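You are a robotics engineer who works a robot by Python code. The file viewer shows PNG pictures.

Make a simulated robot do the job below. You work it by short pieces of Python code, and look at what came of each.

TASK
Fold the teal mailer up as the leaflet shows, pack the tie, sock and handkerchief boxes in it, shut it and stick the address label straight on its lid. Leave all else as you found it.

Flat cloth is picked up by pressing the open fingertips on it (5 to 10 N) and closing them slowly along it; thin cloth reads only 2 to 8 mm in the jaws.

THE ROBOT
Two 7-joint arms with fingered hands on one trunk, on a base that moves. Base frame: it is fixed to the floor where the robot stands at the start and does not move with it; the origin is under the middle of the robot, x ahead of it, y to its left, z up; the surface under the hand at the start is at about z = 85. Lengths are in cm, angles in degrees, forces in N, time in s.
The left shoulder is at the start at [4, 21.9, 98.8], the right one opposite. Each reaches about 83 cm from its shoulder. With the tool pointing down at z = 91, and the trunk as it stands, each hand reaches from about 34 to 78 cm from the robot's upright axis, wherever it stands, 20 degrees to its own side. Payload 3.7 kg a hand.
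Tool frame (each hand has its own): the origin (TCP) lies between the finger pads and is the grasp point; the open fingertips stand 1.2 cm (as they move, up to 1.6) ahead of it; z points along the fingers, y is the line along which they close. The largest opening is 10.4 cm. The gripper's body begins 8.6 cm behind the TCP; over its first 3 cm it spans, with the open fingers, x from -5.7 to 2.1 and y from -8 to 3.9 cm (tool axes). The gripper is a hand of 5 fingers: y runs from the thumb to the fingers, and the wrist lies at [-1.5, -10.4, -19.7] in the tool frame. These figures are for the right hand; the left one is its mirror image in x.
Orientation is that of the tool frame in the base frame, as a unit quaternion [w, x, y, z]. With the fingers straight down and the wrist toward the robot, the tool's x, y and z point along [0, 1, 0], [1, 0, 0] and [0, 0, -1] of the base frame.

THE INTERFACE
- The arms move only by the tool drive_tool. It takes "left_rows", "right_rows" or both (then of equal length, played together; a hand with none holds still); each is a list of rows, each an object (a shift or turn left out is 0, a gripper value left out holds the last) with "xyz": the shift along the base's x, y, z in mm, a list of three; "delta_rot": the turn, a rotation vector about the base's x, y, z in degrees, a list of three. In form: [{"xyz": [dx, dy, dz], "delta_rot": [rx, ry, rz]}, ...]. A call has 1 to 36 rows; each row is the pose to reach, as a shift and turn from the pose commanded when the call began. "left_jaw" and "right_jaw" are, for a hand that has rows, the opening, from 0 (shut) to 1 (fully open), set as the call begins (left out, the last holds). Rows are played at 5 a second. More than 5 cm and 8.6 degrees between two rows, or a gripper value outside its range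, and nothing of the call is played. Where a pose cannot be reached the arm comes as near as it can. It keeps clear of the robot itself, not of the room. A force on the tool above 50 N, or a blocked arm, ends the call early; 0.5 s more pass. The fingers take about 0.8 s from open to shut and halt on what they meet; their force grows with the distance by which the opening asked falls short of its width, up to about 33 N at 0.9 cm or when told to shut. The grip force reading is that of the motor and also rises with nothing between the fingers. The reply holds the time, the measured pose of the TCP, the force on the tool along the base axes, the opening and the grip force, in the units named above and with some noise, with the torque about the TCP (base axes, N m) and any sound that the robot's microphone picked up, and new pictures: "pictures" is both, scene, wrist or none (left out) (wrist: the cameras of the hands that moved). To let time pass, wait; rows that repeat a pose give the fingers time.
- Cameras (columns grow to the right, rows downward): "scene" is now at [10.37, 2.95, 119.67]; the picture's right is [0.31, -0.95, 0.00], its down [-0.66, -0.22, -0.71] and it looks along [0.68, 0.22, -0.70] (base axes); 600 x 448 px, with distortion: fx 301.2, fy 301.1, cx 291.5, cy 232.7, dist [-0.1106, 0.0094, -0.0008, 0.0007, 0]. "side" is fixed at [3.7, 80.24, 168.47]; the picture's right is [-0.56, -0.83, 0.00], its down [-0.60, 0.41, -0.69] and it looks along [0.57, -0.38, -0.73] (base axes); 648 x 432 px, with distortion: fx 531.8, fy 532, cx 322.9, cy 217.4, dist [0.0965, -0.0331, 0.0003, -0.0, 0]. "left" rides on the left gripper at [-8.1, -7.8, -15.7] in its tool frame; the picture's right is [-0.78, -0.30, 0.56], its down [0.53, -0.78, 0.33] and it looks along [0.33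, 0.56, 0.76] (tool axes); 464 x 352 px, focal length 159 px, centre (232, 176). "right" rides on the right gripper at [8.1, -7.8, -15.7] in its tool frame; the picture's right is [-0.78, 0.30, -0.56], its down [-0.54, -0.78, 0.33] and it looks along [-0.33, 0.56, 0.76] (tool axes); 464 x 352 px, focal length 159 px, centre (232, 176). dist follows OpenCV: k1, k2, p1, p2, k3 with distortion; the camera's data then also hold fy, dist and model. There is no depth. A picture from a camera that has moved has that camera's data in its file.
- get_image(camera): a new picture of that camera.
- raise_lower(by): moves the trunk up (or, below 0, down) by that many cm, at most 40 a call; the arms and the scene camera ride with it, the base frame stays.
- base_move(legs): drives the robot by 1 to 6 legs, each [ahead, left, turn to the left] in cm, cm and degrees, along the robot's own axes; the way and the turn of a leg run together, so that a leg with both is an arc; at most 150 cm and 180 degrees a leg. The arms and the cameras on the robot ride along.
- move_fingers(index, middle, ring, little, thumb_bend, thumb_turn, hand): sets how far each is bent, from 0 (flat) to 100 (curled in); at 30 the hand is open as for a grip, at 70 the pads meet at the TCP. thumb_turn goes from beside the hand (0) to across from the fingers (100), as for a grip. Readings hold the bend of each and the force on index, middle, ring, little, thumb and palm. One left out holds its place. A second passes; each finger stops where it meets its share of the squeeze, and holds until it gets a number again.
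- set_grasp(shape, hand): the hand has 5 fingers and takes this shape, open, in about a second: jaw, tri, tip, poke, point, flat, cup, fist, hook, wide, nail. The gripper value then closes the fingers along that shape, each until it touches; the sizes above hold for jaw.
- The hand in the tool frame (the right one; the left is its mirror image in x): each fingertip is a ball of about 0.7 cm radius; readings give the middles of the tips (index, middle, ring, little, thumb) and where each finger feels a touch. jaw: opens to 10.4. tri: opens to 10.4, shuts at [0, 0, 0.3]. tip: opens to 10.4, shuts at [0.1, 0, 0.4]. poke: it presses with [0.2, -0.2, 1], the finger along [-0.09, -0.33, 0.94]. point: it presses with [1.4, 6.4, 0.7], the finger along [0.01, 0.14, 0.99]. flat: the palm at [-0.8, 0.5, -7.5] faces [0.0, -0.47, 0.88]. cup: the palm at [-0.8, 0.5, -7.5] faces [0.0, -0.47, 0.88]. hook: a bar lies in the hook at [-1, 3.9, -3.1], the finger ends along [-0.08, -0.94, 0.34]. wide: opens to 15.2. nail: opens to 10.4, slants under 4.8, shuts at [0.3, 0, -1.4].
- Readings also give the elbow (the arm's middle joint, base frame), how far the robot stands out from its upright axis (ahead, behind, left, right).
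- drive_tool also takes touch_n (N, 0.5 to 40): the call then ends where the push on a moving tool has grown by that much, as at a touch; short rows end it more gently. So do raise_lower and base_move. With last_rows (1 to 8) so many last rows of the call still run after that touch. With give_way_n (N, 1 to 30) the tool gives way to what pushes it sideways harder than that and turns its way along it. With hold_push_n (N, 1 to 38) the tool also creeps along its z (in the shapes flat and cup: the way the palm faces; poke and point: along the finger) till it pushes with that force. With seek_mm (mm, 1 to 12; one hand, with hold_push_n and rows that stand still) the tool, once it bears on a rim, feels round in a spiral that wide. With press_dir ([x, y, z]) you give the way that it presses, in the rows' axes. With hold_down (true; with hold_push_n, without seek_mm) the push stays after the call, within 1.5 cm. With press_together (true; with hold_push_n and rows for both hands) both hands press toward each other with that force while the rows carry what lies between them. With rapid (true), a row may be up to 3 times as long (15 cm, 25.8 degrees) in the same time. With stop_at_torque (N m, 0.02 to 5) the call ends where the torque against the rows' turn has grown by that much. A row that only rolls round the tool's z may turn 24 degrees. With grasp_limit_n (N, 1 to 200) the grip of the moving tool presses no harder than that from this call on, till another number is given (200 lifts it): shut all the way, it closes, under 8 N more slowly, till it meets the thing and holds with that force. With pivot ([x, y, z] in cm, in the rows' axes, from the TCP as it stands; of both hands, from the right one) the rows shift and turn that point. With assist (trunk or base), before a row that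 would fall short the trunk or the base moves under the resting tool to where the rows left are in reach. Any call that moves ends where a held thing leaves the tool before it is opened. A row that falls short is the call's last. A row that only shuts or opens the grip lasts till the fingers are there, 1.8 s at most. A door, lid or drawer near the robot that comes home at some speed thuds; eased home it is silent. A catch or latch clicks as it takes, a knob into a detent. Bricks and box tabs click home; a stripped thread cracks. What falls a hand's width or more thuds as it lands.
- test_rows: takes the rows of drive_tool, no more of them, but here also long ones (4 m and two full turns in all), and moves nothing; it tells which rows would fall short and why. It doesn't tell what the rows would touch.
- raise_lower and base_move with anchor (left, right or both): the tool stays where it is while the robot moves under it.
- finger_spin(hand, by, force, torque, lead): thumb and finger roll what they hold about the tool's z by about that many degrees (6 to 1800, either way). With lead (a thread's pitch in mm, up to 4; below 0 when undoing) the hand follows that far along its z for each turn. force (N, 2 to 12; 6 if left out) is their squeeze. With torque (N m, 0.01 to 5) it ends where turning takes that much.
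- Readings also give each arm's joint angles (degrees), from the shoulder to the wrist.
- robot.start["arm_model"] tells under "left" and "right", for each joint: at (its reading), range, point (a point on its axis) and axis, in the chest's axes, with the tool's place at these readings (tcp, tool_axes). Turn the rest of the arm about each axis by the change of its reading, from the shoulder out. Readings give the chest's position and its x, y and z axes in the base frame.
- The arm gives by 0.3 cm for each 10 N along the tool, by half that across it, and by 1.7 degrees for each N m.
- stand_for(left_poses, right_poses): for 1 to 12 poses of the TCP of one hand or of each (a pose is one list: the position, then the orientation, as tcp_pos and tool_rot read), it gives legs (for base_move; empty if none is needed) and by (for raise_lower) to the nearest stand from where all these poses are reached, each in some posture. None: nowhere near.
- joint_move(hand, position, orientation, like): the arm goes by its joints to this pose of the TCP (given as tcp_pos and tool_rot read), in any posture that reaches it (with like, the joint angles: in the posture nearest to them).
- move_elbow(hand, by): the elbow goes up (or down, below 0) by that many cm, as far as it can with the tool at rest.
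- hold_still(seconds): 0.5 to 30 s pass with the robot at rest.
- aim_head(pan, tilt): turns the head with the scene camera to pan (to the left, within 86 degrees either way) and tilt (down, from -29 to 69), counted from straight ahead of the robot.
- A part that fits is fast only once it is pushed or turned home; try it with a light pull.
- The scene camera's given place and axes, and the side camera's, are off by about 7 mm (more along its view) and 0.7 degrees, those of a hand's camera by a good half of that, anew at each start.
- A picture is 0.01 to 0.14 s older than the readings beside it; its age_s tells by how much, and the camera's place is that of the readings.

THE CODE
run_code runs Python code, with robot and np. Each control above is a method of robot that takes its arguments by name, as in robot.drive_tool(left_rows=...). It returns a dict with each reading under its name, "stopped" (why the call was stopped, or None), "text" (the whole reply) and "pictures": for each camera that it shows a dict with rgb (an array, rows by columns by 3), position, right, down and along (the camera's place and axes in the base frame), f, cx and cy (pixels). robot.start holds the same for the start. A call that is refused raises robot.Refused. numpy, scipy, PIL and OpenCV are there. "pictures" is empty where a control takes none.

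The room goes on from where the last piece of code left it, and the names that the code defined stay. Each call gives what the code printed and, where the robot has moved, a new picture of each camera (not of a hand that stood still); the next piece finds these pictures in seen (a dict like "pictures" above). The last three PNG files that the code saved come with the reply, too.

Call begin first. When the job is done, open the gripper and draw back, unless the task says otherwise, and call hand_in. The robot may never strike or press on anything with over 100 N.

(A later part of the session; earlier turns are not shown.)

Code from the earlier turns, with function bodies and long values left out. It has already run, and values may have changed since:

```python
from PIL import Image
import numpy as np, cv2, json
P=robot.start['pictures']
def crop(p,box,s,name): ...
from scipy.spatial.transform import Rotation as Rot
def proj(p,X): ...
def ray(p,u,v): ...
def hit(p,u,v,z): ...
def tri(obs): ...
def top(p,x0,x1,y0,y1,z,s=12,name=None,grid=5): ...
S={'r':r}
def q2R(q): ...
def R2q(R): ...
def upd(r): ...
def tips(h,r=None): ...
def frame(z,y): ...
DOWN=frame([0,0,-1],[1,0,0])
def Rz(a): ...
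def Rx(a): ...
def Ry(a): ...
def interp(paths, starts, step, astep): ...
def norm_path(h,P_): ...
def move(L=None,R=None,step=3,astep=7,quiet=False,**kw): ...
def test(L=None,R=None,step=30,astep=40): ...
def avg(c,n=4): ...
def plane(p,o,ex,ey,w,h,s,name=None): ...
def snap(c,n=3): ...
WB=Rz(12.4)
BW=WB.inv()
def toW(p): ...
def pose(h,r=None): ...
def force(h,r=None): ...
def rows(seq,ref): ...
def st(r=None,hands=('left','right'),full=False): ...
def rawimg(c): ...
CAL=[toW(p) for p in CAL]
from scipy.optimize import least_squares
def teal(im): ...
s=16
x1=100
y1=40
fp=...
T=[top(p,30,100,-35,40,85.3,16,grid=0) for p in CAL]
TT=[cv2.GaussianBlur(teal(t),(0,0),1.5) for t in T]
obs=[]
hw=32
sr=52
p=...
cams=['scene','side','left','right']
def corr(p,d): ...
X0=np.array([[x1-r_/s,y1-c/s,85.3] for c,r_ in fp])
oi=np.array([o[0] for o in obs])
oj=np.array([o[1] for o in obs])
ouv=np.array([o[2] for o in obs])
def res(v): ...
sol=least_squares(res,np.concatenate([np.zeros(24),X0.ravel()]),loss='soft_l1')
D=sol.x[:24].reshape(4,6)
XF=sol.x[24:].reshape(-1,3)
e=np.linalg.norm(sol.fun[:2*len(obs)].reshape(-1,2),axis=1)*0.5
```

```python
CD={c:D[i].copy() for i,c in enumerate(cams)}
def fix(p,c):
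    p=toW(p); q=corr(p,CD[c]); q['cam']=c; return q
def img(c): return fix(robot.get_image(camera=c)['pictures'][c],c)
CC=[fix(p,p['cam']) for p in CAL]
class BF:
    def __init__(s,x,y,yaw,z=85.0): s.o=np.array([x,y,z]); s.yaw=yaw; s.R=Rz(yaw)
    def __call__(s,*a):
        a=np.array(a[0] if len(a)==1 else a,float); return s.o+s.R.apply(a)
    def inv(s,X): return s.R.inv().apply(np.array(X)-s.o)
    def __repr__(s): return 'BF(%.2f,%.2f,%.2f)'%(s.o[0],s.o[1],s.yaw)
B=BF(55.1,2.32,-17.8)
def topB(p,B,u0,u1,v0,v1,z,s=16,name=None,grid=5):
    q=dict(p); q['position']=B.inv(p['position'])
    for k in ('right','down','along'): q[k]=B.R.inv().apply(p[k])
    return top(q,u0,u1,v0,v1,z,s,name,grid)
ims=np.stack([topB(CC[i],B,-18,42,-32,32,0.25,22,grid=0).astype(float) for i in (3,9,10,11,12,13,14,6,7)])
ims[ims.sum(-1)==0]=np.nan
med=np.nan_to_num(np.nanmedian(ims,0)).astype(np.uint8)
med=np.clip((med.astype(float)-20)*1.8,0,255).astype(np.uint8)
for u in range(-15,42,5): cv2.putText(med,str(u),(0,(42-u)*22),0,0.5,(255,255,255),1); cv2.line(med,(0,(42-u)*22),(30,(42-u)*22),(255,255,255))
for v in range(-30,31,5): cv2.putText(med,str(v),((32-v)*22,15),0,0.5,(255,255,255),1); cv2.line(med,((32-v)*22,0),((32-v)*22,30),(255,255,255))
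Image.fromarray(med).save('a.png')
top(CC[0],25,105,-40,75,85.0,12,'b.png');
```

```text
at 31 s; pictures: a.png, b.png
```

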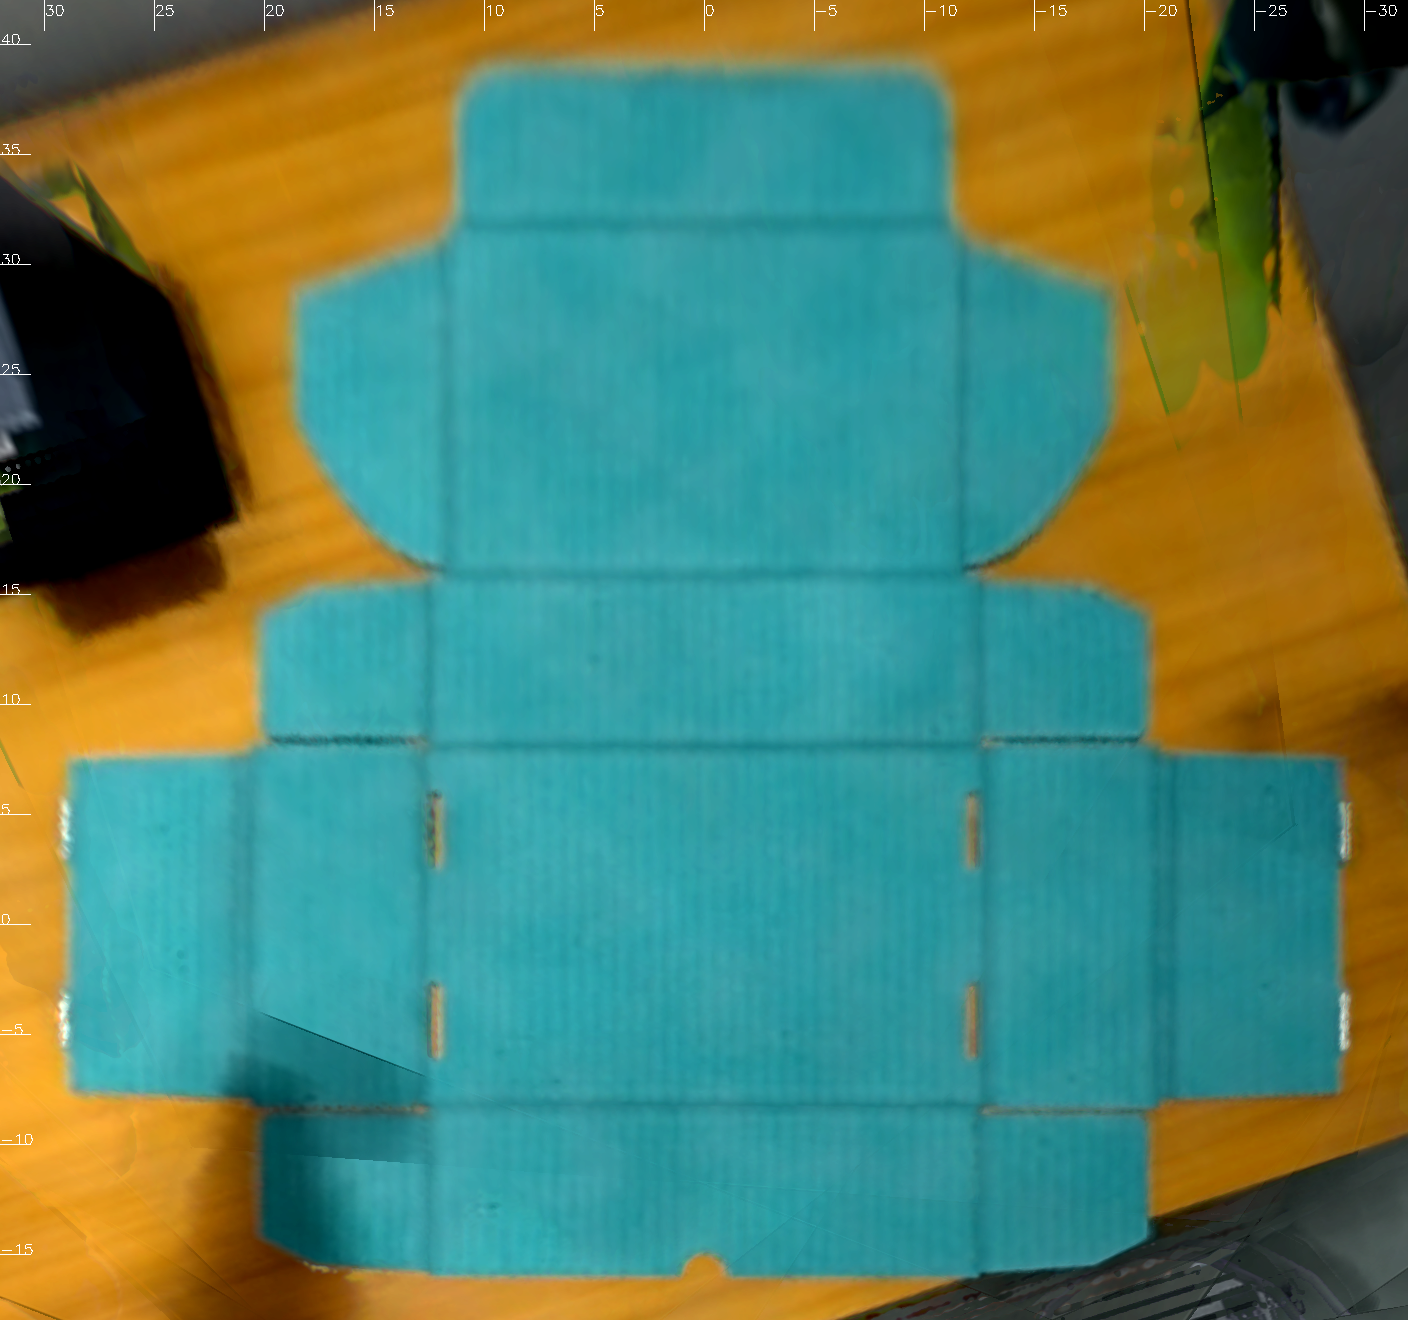

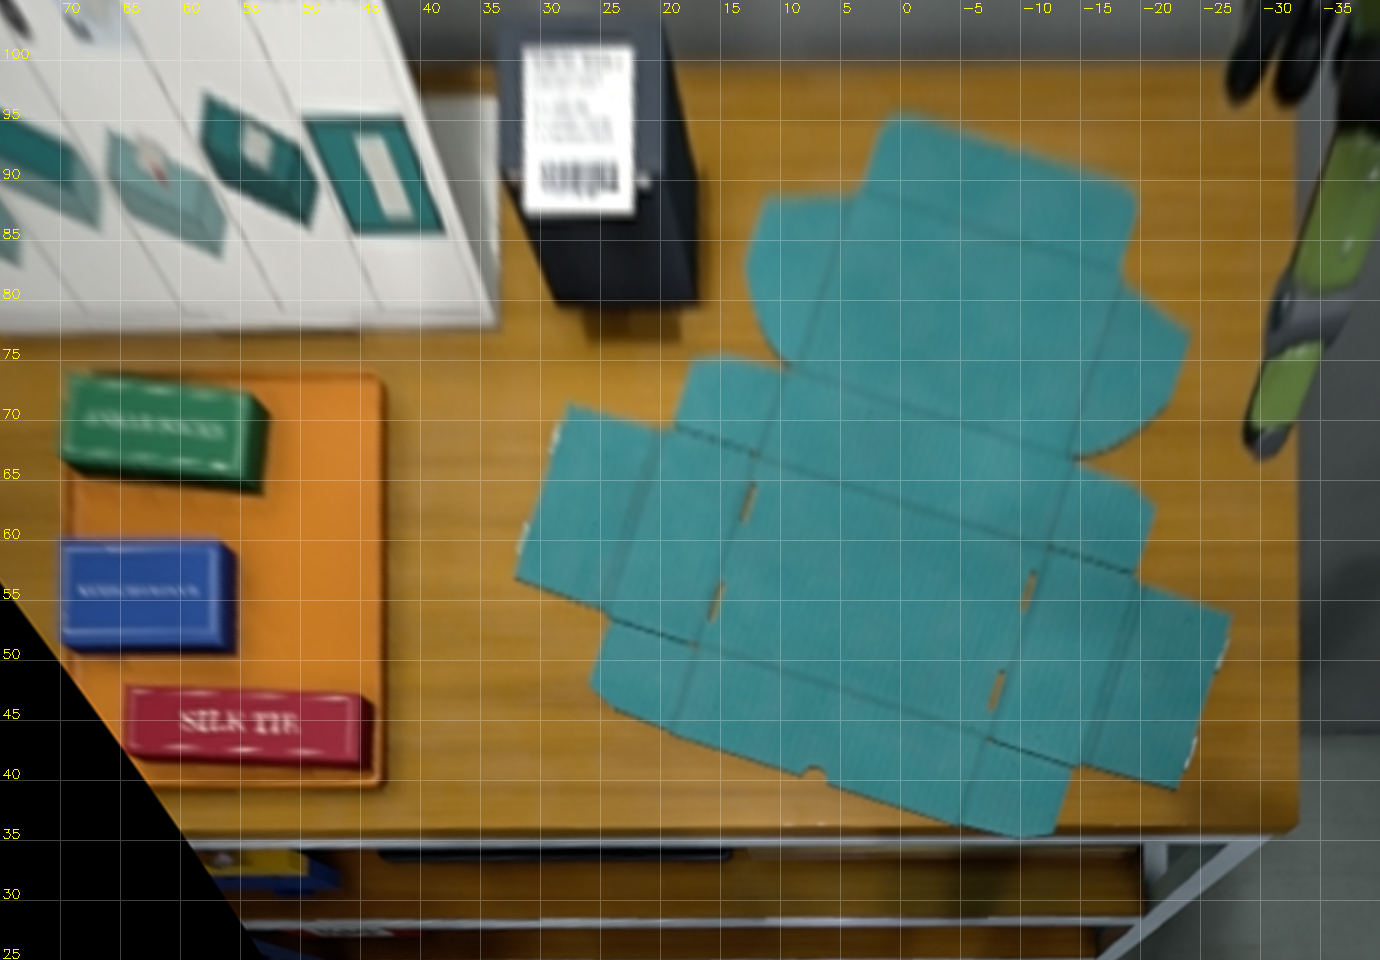

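```python
AM=robot.start['arm_model']
def _rm(a,t):
    K=np.array([[0,-a[2],a[1]],[a[2],0,-a[0]],[-a[1],a[0],0]]); return np.eye(3)+np.sin(t)*K+(1-np.cos(t))*K@K
AX={h:np.array(AM[h]['axis'])/np.linalg.norm(AM[h]['axis'],axis=1)[:,None] for h in AM}
def chest(r=None):
    r=r or S['r']; return BW.apply(r['chest position']), BW.as_matrix()@np.array(r['chest axes']).T
def fk(h,q,ch=None,allp=False):
    m=AM[h]; c,C=ch or chest(); R=C.copy(); t=c.copy(); pts=[];axs=[]
    for i in range(7):
        p=np.array(m['point'][i]); pts.append(R@p+t); axs.append(R@AX[h][i])
        Ri=_rm(AX[h][i],np.radians(q[i]-m['at'][i])); t=t+R@(p-Ri@p); R=R@Ri
    p=R@np.array(m['tcp'])+t; Rt=R@np.array(m['tool_axes']).T
    return (p,Rt,np.array(pts),np.array(axs)) if allp else (p,Rt)
LIM=np.array(AM['left']['range'])
def ik(h,p,R,q0,ch=None,it=60):
    q=np.array(q0,float); mid=LIM.mean(1); half=(LIM[:,1]-LIM[:,0])/2; Rm=R.as_matrix()
    for k in range(it):
        pp,Rt,pts,axs=fk(h,q,ch,True)
        e=np.r_[np.array(p)-pp,20*Rot.from_matrix(Rm@Rt.T).as_rotvec()]
        J=np.vstack([np.cross(axs,pp-pts).T,20*axs.T])
        Jp=J.T@np.linalg.inv(J@J.T+1.0*np.eye(6))
        g=-((q-mid)/half)**5*0.3 if k<it-10 else 0*q
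        dq=Jp@e+(np.eye(7)-Jp@J)@g
        dq*=min(1,0.3/np.abs(dq).max()); q=np.clip(q+np.degrees(dq),LIM[:,0]+1,LIM[:,1]-1)
    return q,np.linalg.norm(e)
def iks(h,p,R,n=12,ch=None,show=True):
    out=[]; rng=np.random.default_rng(0)
    for i in range(n):
        q,e=ik(h,p,R,LIM[:,0]+(LIM[:,1]-LIM[:,0])*rng.uniform(0.15,0.85,7),ch)
        if e<0.2 and not any(np.abs(q-o).max()<15 for o in out): out.append(q)
    out.sort(key=lambda q:-np.minimum(q-LIM[:,0],LIM[:,1]-q).min())
    if show:
        for q in out: print(h,q.round(0),'margin',np.minimum(q-LIM[:,0],LIM[:,1]-q).min().round(0),'elb',fk(h,q,ch,True)[2][3].round(0))
    return out
for h in ('left','right'):
    print(fk(h,S['r'][h+'_joint angles'])[0],pose(h)[0])
iks('left',[52,10,87],Rz(-30)*DOWN); iks('right',[48,-15,87],Rz(30)*DOWN);
```

```text
[ 60.7   18.39 100.97] [ 60.76  18.55 100.9 ]
[ 62.06 -14.28 100.95] [ 62.12 -14.2  100.98]
left [ 55.  37. -57. 105.  49. -72.  27.] margin 39.0 elb [ 27.  39. 100.]
left [  86.   42.  -98.  105. -121.   51. -135.] margin 37.0 elb [ 29.  41. 112.]
left [  31.    3.  -12.  105. -160.   98.  171.] margin 1.0 elb [22. 23. 88.]
right [ 52.  48. -56. 115.  52. -70.  28.] margin 29.0 elb [ 23. -45. 101.]
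right [  80.   53.  -92.  115. -123.   54. -139.] margin 29.0 elb [ 24. -46. 110.]
right [-60. 142.  36. 115.  52. -26.  71.] margin 5.0 elb [ 27. -41. 125.]
right [ -61.  141.   37.  115. -128.   26. -109.] margin 5.0 elb [ 27. -41. 125.]
right [  25.    9.   -8.  115. -155.  102.  170.] margin 2.0 elb [ 19. -27.  86.]
at 31 s; pictures: none, as the robot has not moved
```

```python
def jm(h,p,R,like=None):
    kw={} if like is None else {'like':[float(x) for x in like]}
    r=upd(robot.joint_move(hand=h,position=WB.apply(np.array(p,float)).tolist(),orientation=R2q(WB*R),**kw)); st(r,(h,),True); return r
move(L=([50,24,113],Rz(-15)*DOWN),R=([50,-24,113],Rz(15)*DOWN))
GOOD=[70,38,-65,100,60,-70,30]
q,e=ik('right',[48,-24,113],Rz(15)*DOWN,GOOD); print(q,e)
jm('right',[48,-24,113],Rz(15)*DOWN,q)
q,e=ik('left',[48,22,113],Rz(-15)*DOWN,GOOD); print(q,e)
jm('left',[48,22,113],Rz(-15)*DOWN,q)
```

```text
> left joints allow a turn about the tool's z of: [110.0, -80.0]
  > right joints allow a turn about the tool's z of: [140.0, -20.0]
left p [ 50.04  24.13 113.13] z [-0.  0. -1.] y [ 0.97 -0.26 -0.  ] F [-1.  -0.1 -0.3] w 10.36 ff [0.0, 0.1, 0.1, 0.0, 0.0, 0.0]
right p [ 49.74 -23.56 113.22] z [-0.  0. -1.] y [ 0.97  0.26 -0.  ] F [ 0.1 -1.   0.1] w 10.37 ff [0.0, 0.0, 0.1, 0.1, 0.0, 0.0]
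[110.28  59.   -78.87 107.15  87.62 -83.43  34.83] 3.006997168966161e-14
right p [ 47.94 -24.03 112.93] z [ 0.  0. -1.] y [0.96 0.26 0.  ] F [0.2 0.4 0.7] w 10.37 ff [0.0, 0.1, 0.0, 0.0, 0.0, 0.0]
   j [106.9, 58.8, -74.1, 106.9, 86.7, -85.4, 34.1] elb [ 21. -48. 120.] bend [30.0, 30.0, 30.0, 30.0, 30.0, 97.0] tips [[53.4, -21.9, 112.7], [53.9, -23.5, 112.6], [54.4, -25.2, 113.0], [54.6, -26.7, 114.8], [42.2, -25.6, 112.8]]
[111.23  56.87 -79.77 107.32  87.44 -83.33  37.38] 3.4135701503590606e-14
left p [ 47.88  21.94 112.95] z [-0.  0. -1.] y [ 0.97 -0.26 -0.  ] F [-0.9 -0.3  0. ] w 10.36 ff [0.0, 0.0, 0.0, 0.1, 0.1, 0.0]
   j [108.5, 56.4, -76.3, 107.7, 86.4, -85.2, 37.7] elb [ 22.  47. 120.] bend [30.0, 30.0, 30.0, 30.0, 30.0, 97.0] tips [[53.3, 19.9, 112.6], [53.8, 21.5, 112.6], [54.4, 23.1, 112.9], [54.6, 24.6, 114.7], [42.2, 23.5, 112.8]]
at 47 s; pictures: scene, right, left, side
```

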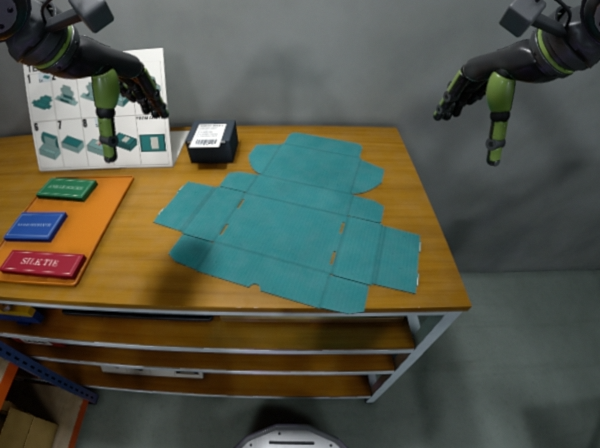

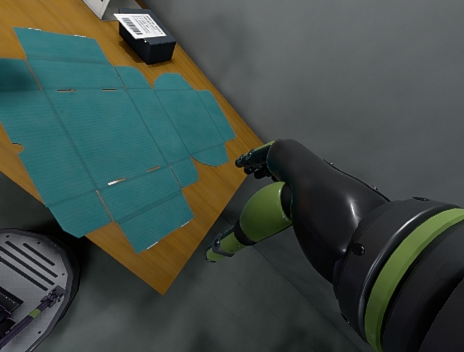

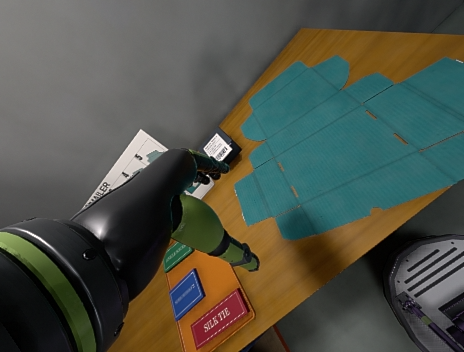

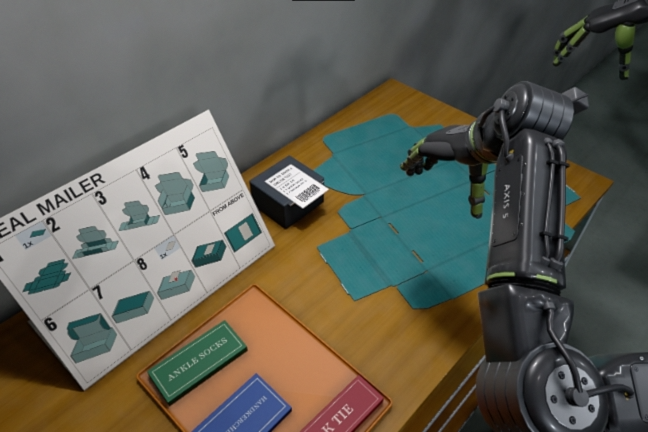

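```python
move(L=([46,34,113],Rz(0)*DOWN))
Rs=Rz(90)*DOWN
Rs=Ry(20)*Rs
move(R=[([42,-10,116],Rz(45)*DOWN),([36,2,118],Rs)]); st(hands=('right',),full=True)
upd(robot.aim_head(pan=0,tilt=25))
def jaw(h,v,n=2,**kw):
    r=upd(robot.drive_tool(**{h+'_rows':[{'xyz':[0,0,0]}]*n,h+'_jaw':float(v)},**kw)); return r
def shape(h,s): return upd(robot.set_grasp(shape=s,hand=h))
HS={}
def hview(h,lab):
    p=avg('scene',2); o,R=pose(h)
    im=plane(p,o+R.apply([0,12,-16]),R.apply([0,-1,0]),R.apply([0,0,1]),22,20,20)
    im=np.clip(255*(im/255.)**0.6,0,255).astype(np.uint8).copy()
    for t in np.array(S['r'][h+'_fingertips']):
        cv2.circle(im,(int((12-t[1])*20),int((t[2]+16)*20)),2,(255,0,0),-1)
    cv2.drawMarker(im,(240,320),(255,255,0)); cv2.putText(im,lab,(5,20),0,0.7,(255,255,0),2)
    HS[lab]=np.array(S['r'][h+'_fingertips']); print(lab,S['r'][h+'_fingertips'],S['r'][h+'_bend'],S['r'][h+'_grip_width'])
    return im
V=[]
shape('right','nail'); V.append(hview('right','nail1'))
for v in (0.45,0.2,0.0): jaw('right',v,4); V.append(hview('right','nail%g'%v))
for s_ in ('poke','point','flat','hook','fist','jaw'):
    shape('right',s_); V.append(hview('right',s_))
for v in (0.4,0): jaw('right',v,4); V.append(hview('right','jaw%g'%v))
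Image.fromarray(np.vstack([np.hstack(V[i:i+3]) for i in (0,3)])).save('a.png')
Image.fromarray(np.vstack([np.hstack(V[i:i+3]) for i in (6,9)])).save('b.png')
```

```text
> left joints allow a turn about the tool's z of: [110.0, -130.0]
left p [ 46.04  34.25 112.93] z [ 0.   -0.01 -1.  ] y [ 1. -0.  0.] F [-0.2 -0.7  1.1] w 10.36 ff [0.0, 0.1, 0.0, 0.0, 0.0, 0.0]
  > right joints allow a turn about the tool's z of: [160.0, -60.0]
right p [ 35.99   2.07 117.99] z [-0.34  0.   -0.94] y [0. 1. 0.] F [-0.6 -0.6  0.1] w 10.37 ff [0.0, 0.0, 0.1, 0.1, 0.0, 0.1]
  > right joints allow a turn about the tool's z of: [160.0, -60.0]
right p [ 35.99   2.07 117.99] z [-0.34  0.   -0.94] y [0. 1. 0.] F [-0.6 -0.6  0.1] w 10.37 ff [0.0, 0.0, 0.1, 0.1, 0.0, 0.1]
   j [101.1, 20.1, -62.6, 85.1, 126.3, -89.2, -5.5] elb [ 34. -31. 121.] bend [30.0, 30.0, 30.0, 30.0, 30.0, 97.0] tips [[35.4, 7.9, 118.0], [36.9, 7.9, 117.3], [38.6, 8.0, 117.1], [40.7, 7.8, 118.3], [35.9, -3.9, 117.9]]
nail1 [[-0.04, 5.6, 0.24], [-0.91, -0.32, -4.31], [-2.54, -0.84, -5.1], [-3.68, -0.73, -5.57], [0.05, -5.92, 0.13]] [31.0, 90.0, 93.0, 93.0, 30.0, 97.0] 10.17
nail0.45 [[0.1, 2.99, -1.39], [-0.99, -0.33, -4.7], [-2.55, -0.67, -5.58], [-3.54, -0.83, -6.24], [0.03, -3.07, -1.39]] [61.0, 93.0, 95.0, 96.0, 39.0, 100.0] 4.67
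nail0.2 [[0.33, 1.69, -1.38], [-0.99, -0.33, -4.7], [-2.44, -0.63, -5.47], [-3.54, -0.83, -6.24], [0.22, -1.75, -1.51]] [72.0, 93.0, 95.0, 96.0, 50.0, 100.0] 1.99
nail0 [[0.39, 0.4, -1.38], [-0.93, -0.43, -5.26], [-2.53, -0.74, -6.06], [-3.53, -0.68, -6.69], [0.2, -0.63, -1.47]] [77.0, 97.0, 99.0, 100.0, 52.0, 100.0] 0.0
poke [[0.35, 0.36, 0.46], [-0.85, -0.39, -4.25], [-2.5, -0.69, -5.02], [-3.65, -0.77, -5.58], [1.12, 0.21, -3.86]] [71.0, 90.0, 93.0, 92.0, 100.0, 95.0] 0.0
point [[1.38, 6.63, -0.19], [-1.03, -0.79, -5.22], [-2.5, -0.99, -5.8], [-3.64, -0.98, -6.27], [1.92, 3.25, -2.63]] [26.0, 97.0, 97.0, 97.0, 99.0, 58.0] 0.0
flat [[1.24, 9.48, -2.32], [-1.2, 10.22, -1.53], [-3.15, 8.87, -1.61], [-5.54, 6.89, -2.88], [4.2, 5.6, -4.73]] [1.0, 3.0, 8.0, 12.0, 33.0, 18.0] 9.6
hook [[0.78, 3.59, -1.41], [-1.04, 4.12, -0.83], [-2.78, 3.49, -1.35], [-4.76, 2.52, -2.84], [4.89, 4.9, -4.15]] [56.0, 48.0, 53.0, 62.0, 35.0, 17.0] 3.97
fist [[0.51, -0.56, -5.44], [-0.99, -0.81, -5.54], [-2.52, -1.0, -6.02], [-3.74, -1.07, -6.16], [1.96, 2.09, -2.05]] [97.0, 98.0, 98.0, 97.0, 88.0, 65.0] 0.0
jaw [[0.61, 5.52, 0.4], [-1.06, 4.91, 0.46], [-2.83, 5.41, 0.06], [-4.35, 4.8, -1.38], [0.24, -5.63, 0.26]] [33.0, 38.0, 34.0, 40.0, 34.0, 96.0] 9.19
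jaw0.4 [[0.65, 2.75, 0.36], [-1.13, 2.71, 0.46], [-2.78, 2.88, 0.05], [-4.3, 3.02, -1.21], [0.03, -2.88, 0.33]] [54.0, 54.0, 54.0, 54.0, 55.0, 100.0] 4.16
jaw0 [[0.7, 0.59, 0.5], [-0.79, 0.31, 0.37], [-2.77, 0.45, -0.01], [-4.36, 0.57, -1.14], [0.07, 0.12, 0.16]] [68.0, 71.0, 71.0, 71.0, 74.0, 100.0] 0.0
at 74 s; pictures: scene, right, left, side, a.png, b.png
```

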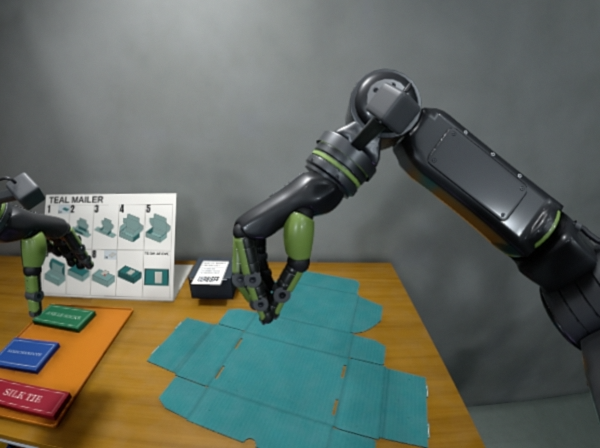

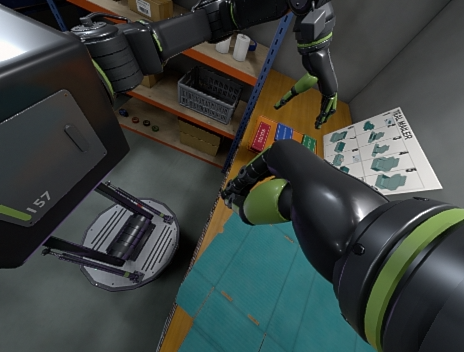

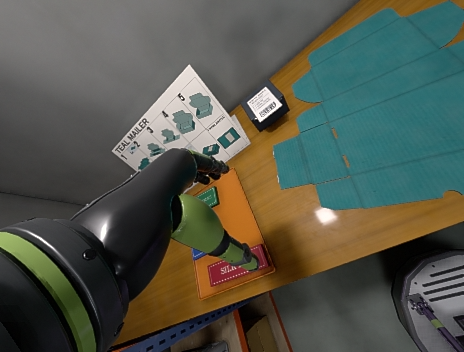

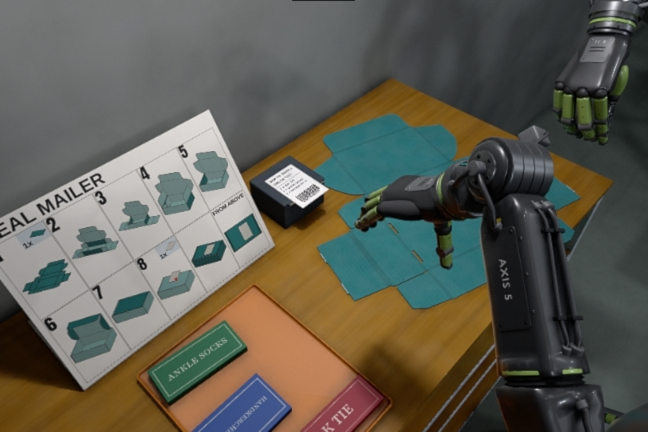

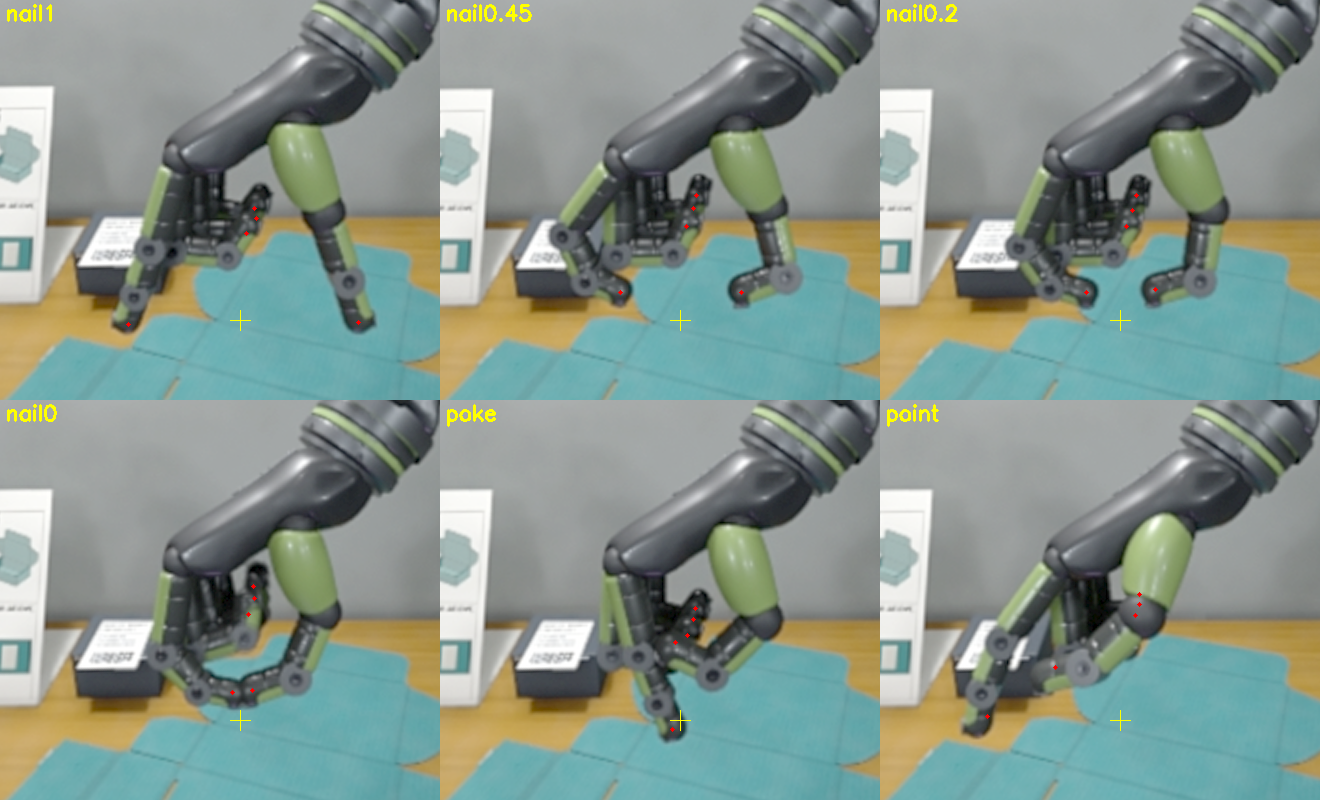

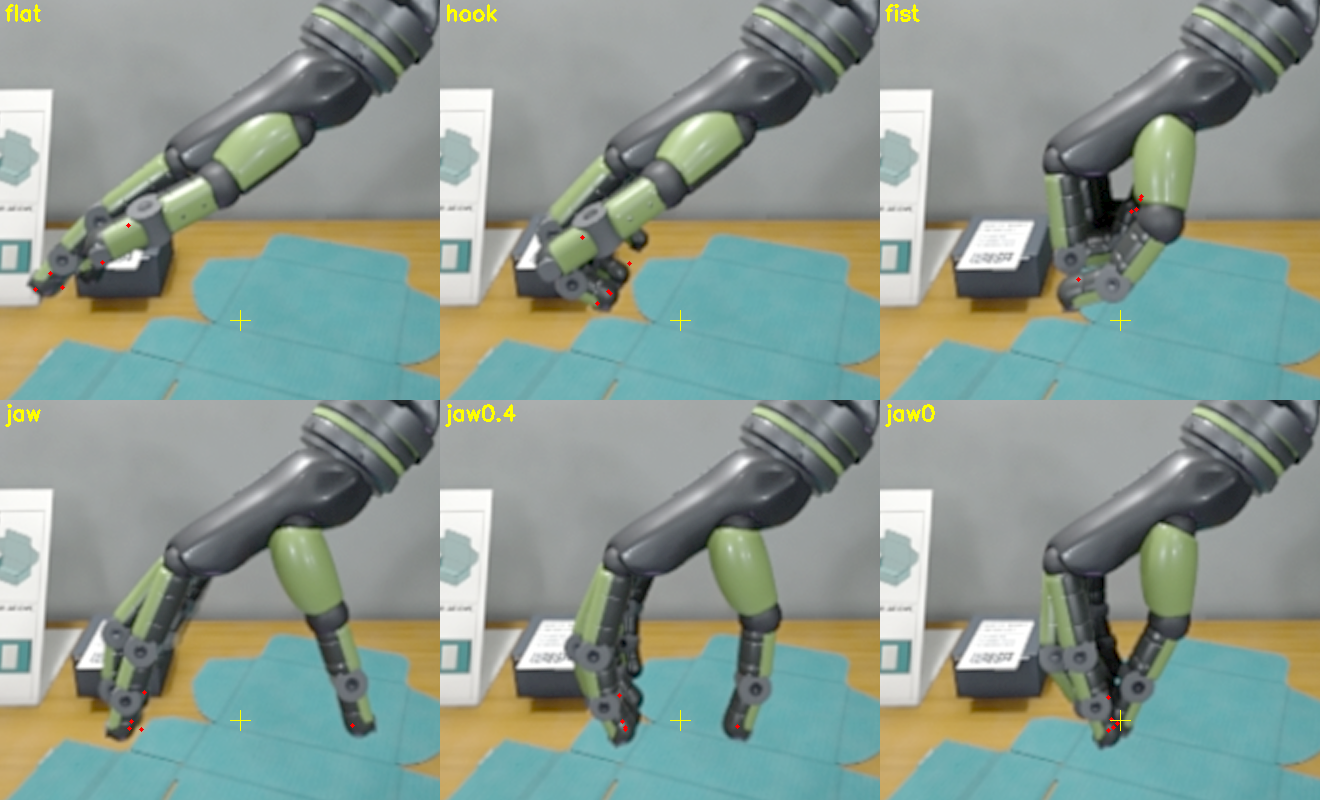

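```python
upd(robot.aim_head(pan=0,tilt=50))
move(R=[([42,-10,116],Rz(45)*DOWN),([46,-30,108],Rz(30)*DOWN)])
RL=Rz(-70)*DOWN
move(L=[([52,12,102],Rz(-45)*DOWN),(B(0,0,5),RL)]); st(hands=('left',),full=True)
r=move(L=(B(0,0,0.3),RL),step=0.5,touch_n=3); st(hands=('left',),full=True)
```

```text
> right joints allow a turn about the tool's z of: [180.0, -140.0]
right p [ 45.8  -30.   107.96] z [-0.    0.01 -1.  ] y [0.86 0.5  0.  ] F [-0.  -0.1  0. ] w 0.0 ff [0.0, 0.0, 0.1, 0.0, 0.0, 0.0]
  > left joints allow a turn about the tool's z of: [60.0, -170.0]
left p [55.45  2.15 90.19] z [-0. -0. -1.] y [ 0.34 -0.94 -0.  ] F [ 0.5 -0.3  0.1] w 10.36 ff [0.0, 0.1, 0.0, 0.1, 0.0, 0.1]
  > left joints allow a turn about the tool's z of: [60.0, -170.0]
left p [55.45  2.15 90.19] z [-0. -0. -1.] y [ 0.34 -0.94 -0.  ] F [ 0.5 -0.3  0.1] w 10.36 ff [0.0, 0.1, 0.0, 0.1, 0.0, 0.1]
   j [80.2, 26.0, -81.5, 77.4, 94.0, -57.4, -23.1] elb [ 33.  34. 110.] bend [30.0, 30.0, 30.0, 30.0, 30.0, 97.0] tips [[56.9, -3.5, 89.8], [58.4, -2.9, 89.9], [60.2, -2.5, 90.2], [61.5, -1.8, 92.0], [53.4, 7.7, 90.0]]
STOPPED: stopped in row 10 (left hand): the force on the tool changed by as much as was asked; the commanded pose now lies on the row's line, as far along as the tool got
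  > left_touch: [-, [0.73, 6.17, 1.2], -, -, -]
  > left joints allow a turn about the tool's z of: [60.0, -170.0]
  > stopped in row 10 (left hand): the force on the tool changed by as much as was asked; the commanded pose now lies on the row's line, as far along as the tool got
left p [55.14  2.44 86.39] z [ 0.  0. -1.] y [ 0.34 -0.94  0.  ] F [0.6 0.5 0.9] w 10.34 ff [0.1, 0.9, 0.1, 0.1, 0.0, 0.0]
STOPPED: stopped in row 10 (left hand): the force on the tool changed by as much as was asked; the commanded pose now lies on the row's line, as far along as the tool got
  > left_touch: [-, [0.73, 6.17, 1.2], -, -, -]
  > left joints allow a turn about the tool's z of: [60.0, -170.0]
  > stopped in row 10 (left hand): the force on the tool changed by as much as was asked; the commanded pose now lies on the row's line, as far along as the tool got
left p [55.14  2.44 86.39] z [ 0.  0. -1.] y [ 0.34 -0.94  0.  ] F [0.6 0.5 0.9] w 10.34 ff [0.1, 0.9, 0.1, 0.1, 0.0, 0.0]
   j [76.0, 26.3, -82.0, 77.6, 91.5, -54.1, -24.1] elb [ 33.  34. 107.] bend [30.0, 30.0, 30.0, 30.0, 30.0, 97.0] tips [[56.6, -3.2, 86.0], [58.1, -2.7, 86.1], [59.8, -2.2, 86.4], [61.2, -1.5, 88.2], [53.1, 8.0, 86.2]]
at 86 s; pictures: scene, right, left, side
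```

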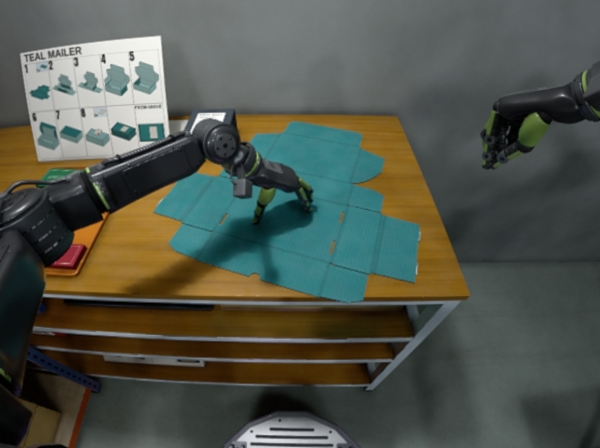

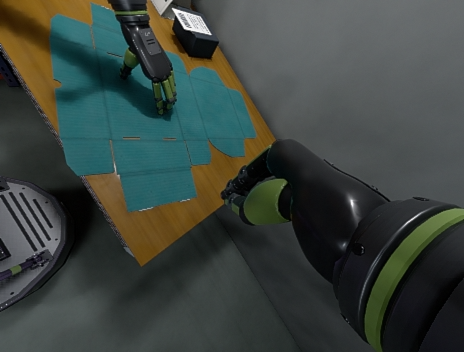

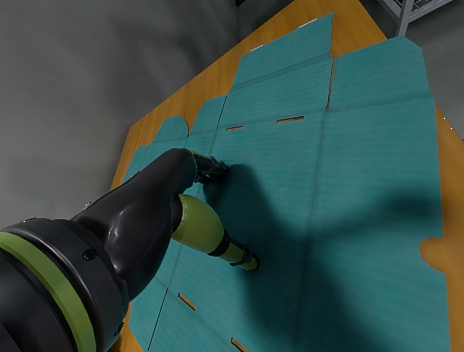

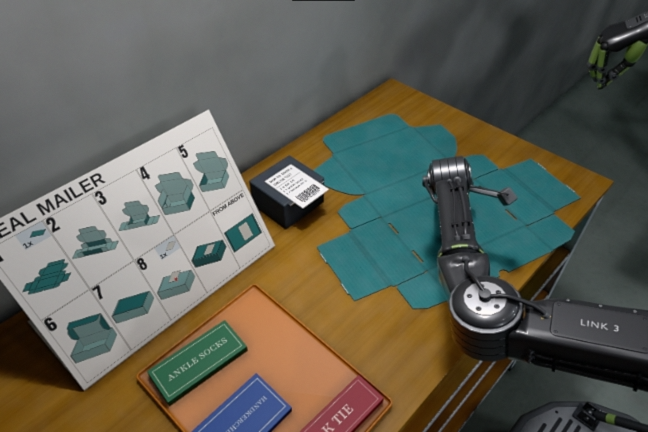

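```python
SKIP=('time','left_tcp','right_tcp','left_tool','right_tool','left_wrist','right_wrist','left_torque','right_torque','left_grip','right_grip','left_finger','right_finger','left_shape','right_shape','left_bend','right_bend','left_joint','right_joint','left_elbow','right_elbow','trunk tr','robot x','stands out','chest','head pan','left joints','right joints','stopped in','left_mean','right_mean')
def force(h,r=None):
    r=r or S['r']; return BW.apply(np.array(r.get(h+'_mean force',r[h+'_wrist_force']),float))
def st(r=None,hands=('left','right'),full=False):
    r=r or S['r']
    if r.get('stopped'): print('STOPPED:',r['stopped'][:110])
    for l in r['text'].split('\n'):
        if not any(l.startswith(x) for x in SKIP): print('  >',l)
    for h in hands:
        p,R=pose(h,r)
        print(h,'p',p,'z',R.apply([0,0,1]),'y',R.apply([0,1,0]),'F',force(h,r).round(1),'w',r[h+'_grip_width'],'ff',r[h+'_finger forces'])
        if full: print('   j',r[h+'_joint angles'],'elb',BW.apply(r[h+'_elbow']).round(0),'bend',r[h+'_bend'],'tips',tips(h,r).round(1).tolist())
def move(L=None,R=None,step=3,astep=7,quiet=False,settle=2,full=False,**kw):
    paths={}
    if L is not None: paths['left']=norm_path('left',L)
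    if R is not None: paths['right']=norm_path('right',R)
    ref={h:pose(h) for h in paths}
    seq=interp(paths,ref,step,astep)
    for h in seq: seq[h]+= [seq[h][-1]]*settle
    n=len(next(iter(seq.values())))
    if 'press_dir' in kw: kw['press_dir']=WB.apply(np.array(kw['press_dir'],float)).tolist()
    for i in range(0,n,36):
        a={h+'_rows':rows(seq[h][i:i+36],ref[h]) for h in paths}
        r=upd(robot.drive_tool(**a,**kw))
        ref={h:seq[h][min(i+35,n-1)] for h in paths}
        if r['stopped']: break
        if i+36<n and 'out of reach' in r['text']: st(r,tuple(paths)); print('ABORT reach'); break
    if not quiet: st(r,tuple(paths),full)
    return r
def wait(t=0.5): return upd(robot.hold_still(seconds=t))
wait(); p,R=pose('left')
R=R*Rx(-1.0)
move(L=(p,R),hold_push_n=8,settle=6,full=True)
```

```text
> left_touch: [-, [0.9, 6.22, 1.18], -, -, [0.08, -5.98, 0.77]]
left p [55.16  2.46 86.23] z [ 0.01 -0.03 -1.  ] y [ 0.34 -0.94  0.03] F [-1.1  0.7  7.5] w 9.81 ff [0.0, 6.9, 0.0, 0.1, 1.6, 0.0]
   j [74.9, 27.0, -81.3, 78.0, 91.6, -52.6, -25.2] elb [ 32.  35. 107.] bend [30.0, 30.0, 30.0, 30.0, 35.0, 97.0] tips [[56.6, -3.2, 86.0], [58.2, -2.6, 86.1], [59.9, -2.2, 86.4], [61.1, -1.4, 88.2], [53.1, 8.1, 86.0]]
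at 89 s; pictures: scene, left, side
```

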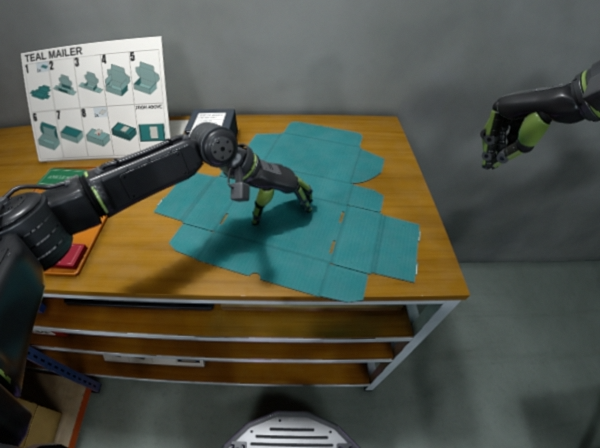

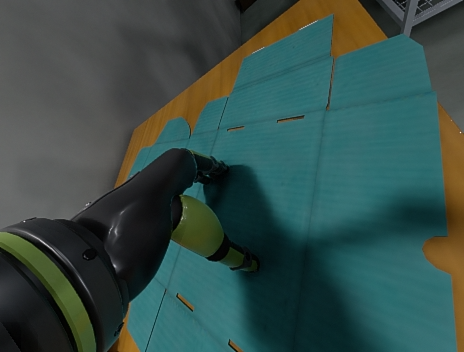

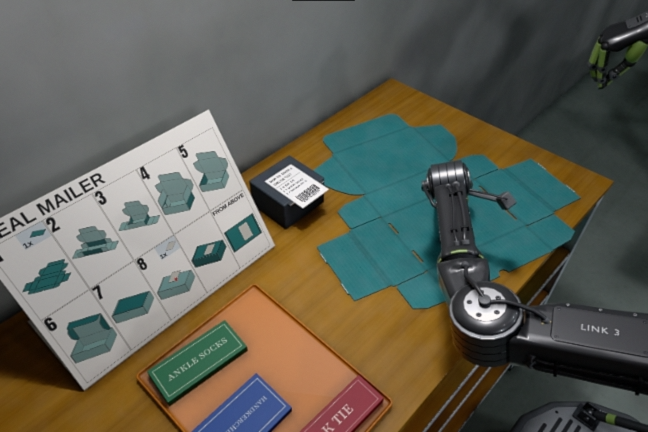

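```python
p,R=pose('left')
move(L=[(p+[-3,-4,0],Rz(5)*R),(p+[-7.6,-7.5,0],Rz(17.8)*R)],step=0.7,astep=2,hold_push_n=8,settle=3,full=True)
top(img('scene'),25,100,-45,40,85.2,12,'a.png');
```

```text
> left_touch: [-, [0.8, 6.2, 1.12], -, -, [-0.37, -6.22, 0.78]]
left p [47.67 -5.22 86.22] z [ 0.02 -0.01 -1.  ] y [ 0.62 -0.79  0.02] F [2.8 1.1 7.5] w 9.37 ff [0.0, 2.3, 0.1, 0.1, 6.2, 0.0]
   j [74.6, 23.0, -86.2, 99.7, 57.2, -55.8, 30.0] elb [ 33.  33. 106.] bend [30.0, 30.0, 30.0, 30.0, 38.0, 97.0] tips [[50.8, -10.1, 86.0], [52.1, -9.1, 86.0], [53.6, -8.2, 86.3], [54.6, -7.1, 88.2], [44.2, -0.9, 86.0]]
at 94 s; pictures: scene, left, side, a.png
```

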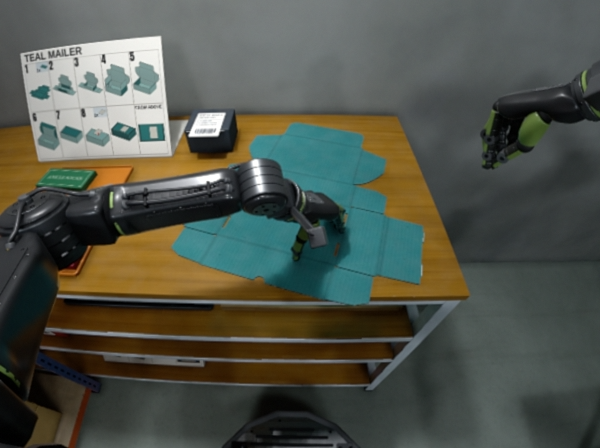

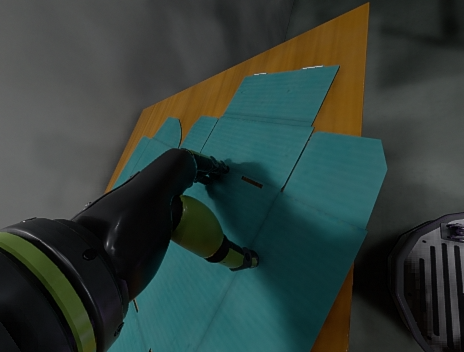

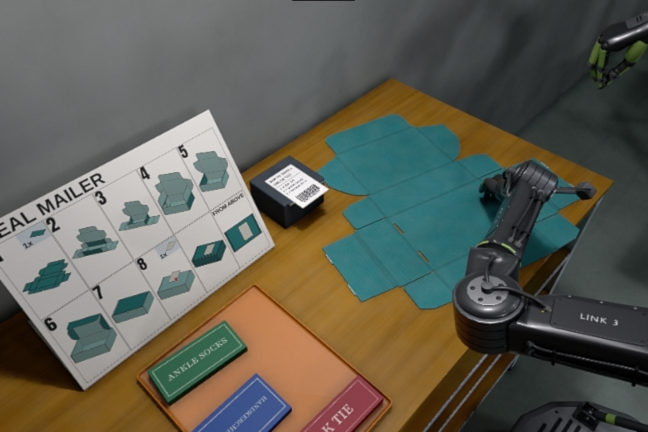

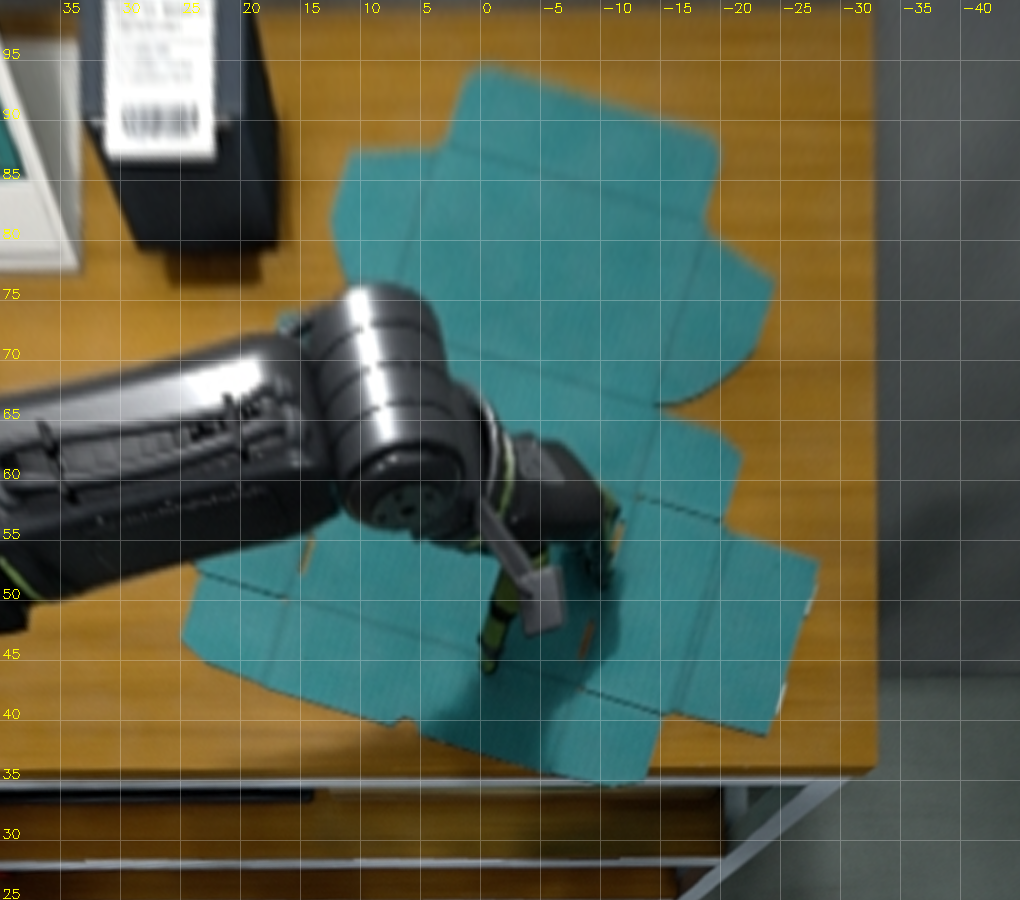

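```python
p,R=pose('left')
move(L=[(p+[0,0,6],R),([46,14,96],Rz(-30)*DOWN)],R=[([46,-30,108],None),([44,-22,100],Rz(15)*DOWN)])
shape('left','flat'); shape('right','flat'); wait(1)
print(S['r']['left_fingertips'],S['r']['right_fingertips']); HS['flat']=np.array(S['r']['right_fingertips'])
def tcp_for(pt,R,off): return np.array(pt,float)-R.apply(off)
RL=Rz(-30)*DOWN
mid=np.array(S['r']['left_fingertips'][1])
move(L=(tcp_for([58,8,88],RL,mid),RL))
move(L=(tcp_for([58,8,85],RL,mid),RL),step=0.5,touch_n=3,settle=0)
p,R=pose('left'); move(L=(p,R),hold_push_n=6,press_dir=[0,0,-1],settle=6,full=True)
p,R=pose('left'); move(L=(p+[-3,-1.5,0],R),step=0.6,hold_push_n=6,press_dir=[0,0,-1],settle=2,full=True)
top(img('scene'),25,100,-45,40,85.2,12,'a.png');
```

```text
left p [45.73 14.11 95.69] z [-0. -0. -1.] y [ 0.86 -0.51 -0.  ] F [-0.1  0.3 -0.1] w 10.35 ff [0.0, 0.0, 0.0, 0.0, 0.0, 0.1]
right p [ 44.   -21.9  100.18] z [ 0.  0. -1.] y [0.97 0.26 0.  ] F [ 0.1  0.1 -0.1] w 0.0 ff [0.0, 0.1, 0.0, 0.0, 0.0, 0.1]
[[-1.15, 9.3, -2.01], [1.15, 10.57, -1.91], [3.27, 9.83, -2.4], [5.5, 7.6, -3.64], [-4.0, 5.64, -4.72]] [[1.21, 9.64, -2.54], [-1.13, 10.58, -1.97], [-3.27, 9.68, -2.4], [-5.56, 7.51, -3.59], [4.04, 5.71, -4.63]]
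left p [48.41 12.38 86.01] z [ 0.    0.01 -1.  ] y [ 0.87 -0.5  -0.  ] F [ 0.3 -0.   0. ] w 0.0 ff [0.0, 0.0, 0.0, 0.0, 0.1, 0.0]
STOPPED: stopped in row 6 (left hand): the force on the tool changed by as much as was asked; the commanded pose now li
  > left_touch: [-, [1.1, 10.74, -1.53], -, -, -]
left p [48.22 12.18 83.69] z [ 0.01 -0.01 -1.  ] y [ 0.87 -0.5   0.01] F [0.3 0.6 0.1] w 0.0 ff [0.1, 0.9, 0.0, 0.1, 0.0, 0.0]
  > left_touch: [[-1.23, 9.43, -1.55], [1.06, 10.67, -1.48], -, -, -]
left p [48.3  12.05 83.39] z [ 0.02 -0.02 -1.  ] y [ 0.87 -0.5   0.02] F [-0.7  0.4  4. ] w 0.0 ff [0.5, 5.3, 0.0, 0.0, 0.0, 0.1]
   j [67.8, 48.3, -84.1, 112.2, 47.3, -54.9, 42.9] elb [ 25.  44. 106.] bend [0.0, 0.0, 0.0, 0.0, 70.0, 0.0] tips [[55.8, 6.3, 85.8], [58.0, 7.7, 85.6], [58.4, 10.0, 86.0], [57.6, 13.1, 87.2], [51.1, 5.8, 88.3]]
  > left_touch: [[-1.14, 9.42, -1.66], [1.07, 10.73, -1.54], -, -, -]
left p [45.45 10.55 83.58] z [ 0.02 -0.02 -1.  ] y [ 0.87 -0.49  0.03] F [2.4 1.5 6.3] w 0.0 ff [0.5, 6.1, 0.1, 0.1, 0.0, 0.0]
   j [65.8, 48.1, -83.9, 118.4, 42.0, -59.1, 49.3] elb [ 25.  44. 105.] bend [0.0, 0.0, 0.0, 0.0, 70.0, 0.0] tips [[53.0, 4.9, 86.1], [55.2, 6.3, 85.9], [55.6, 8.6, 86.3], [54.7, 11.7, 87.4], [48.3, 4.4, 88.5]]
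at 109 s; pictures: scene, right, left, side, a.png
```

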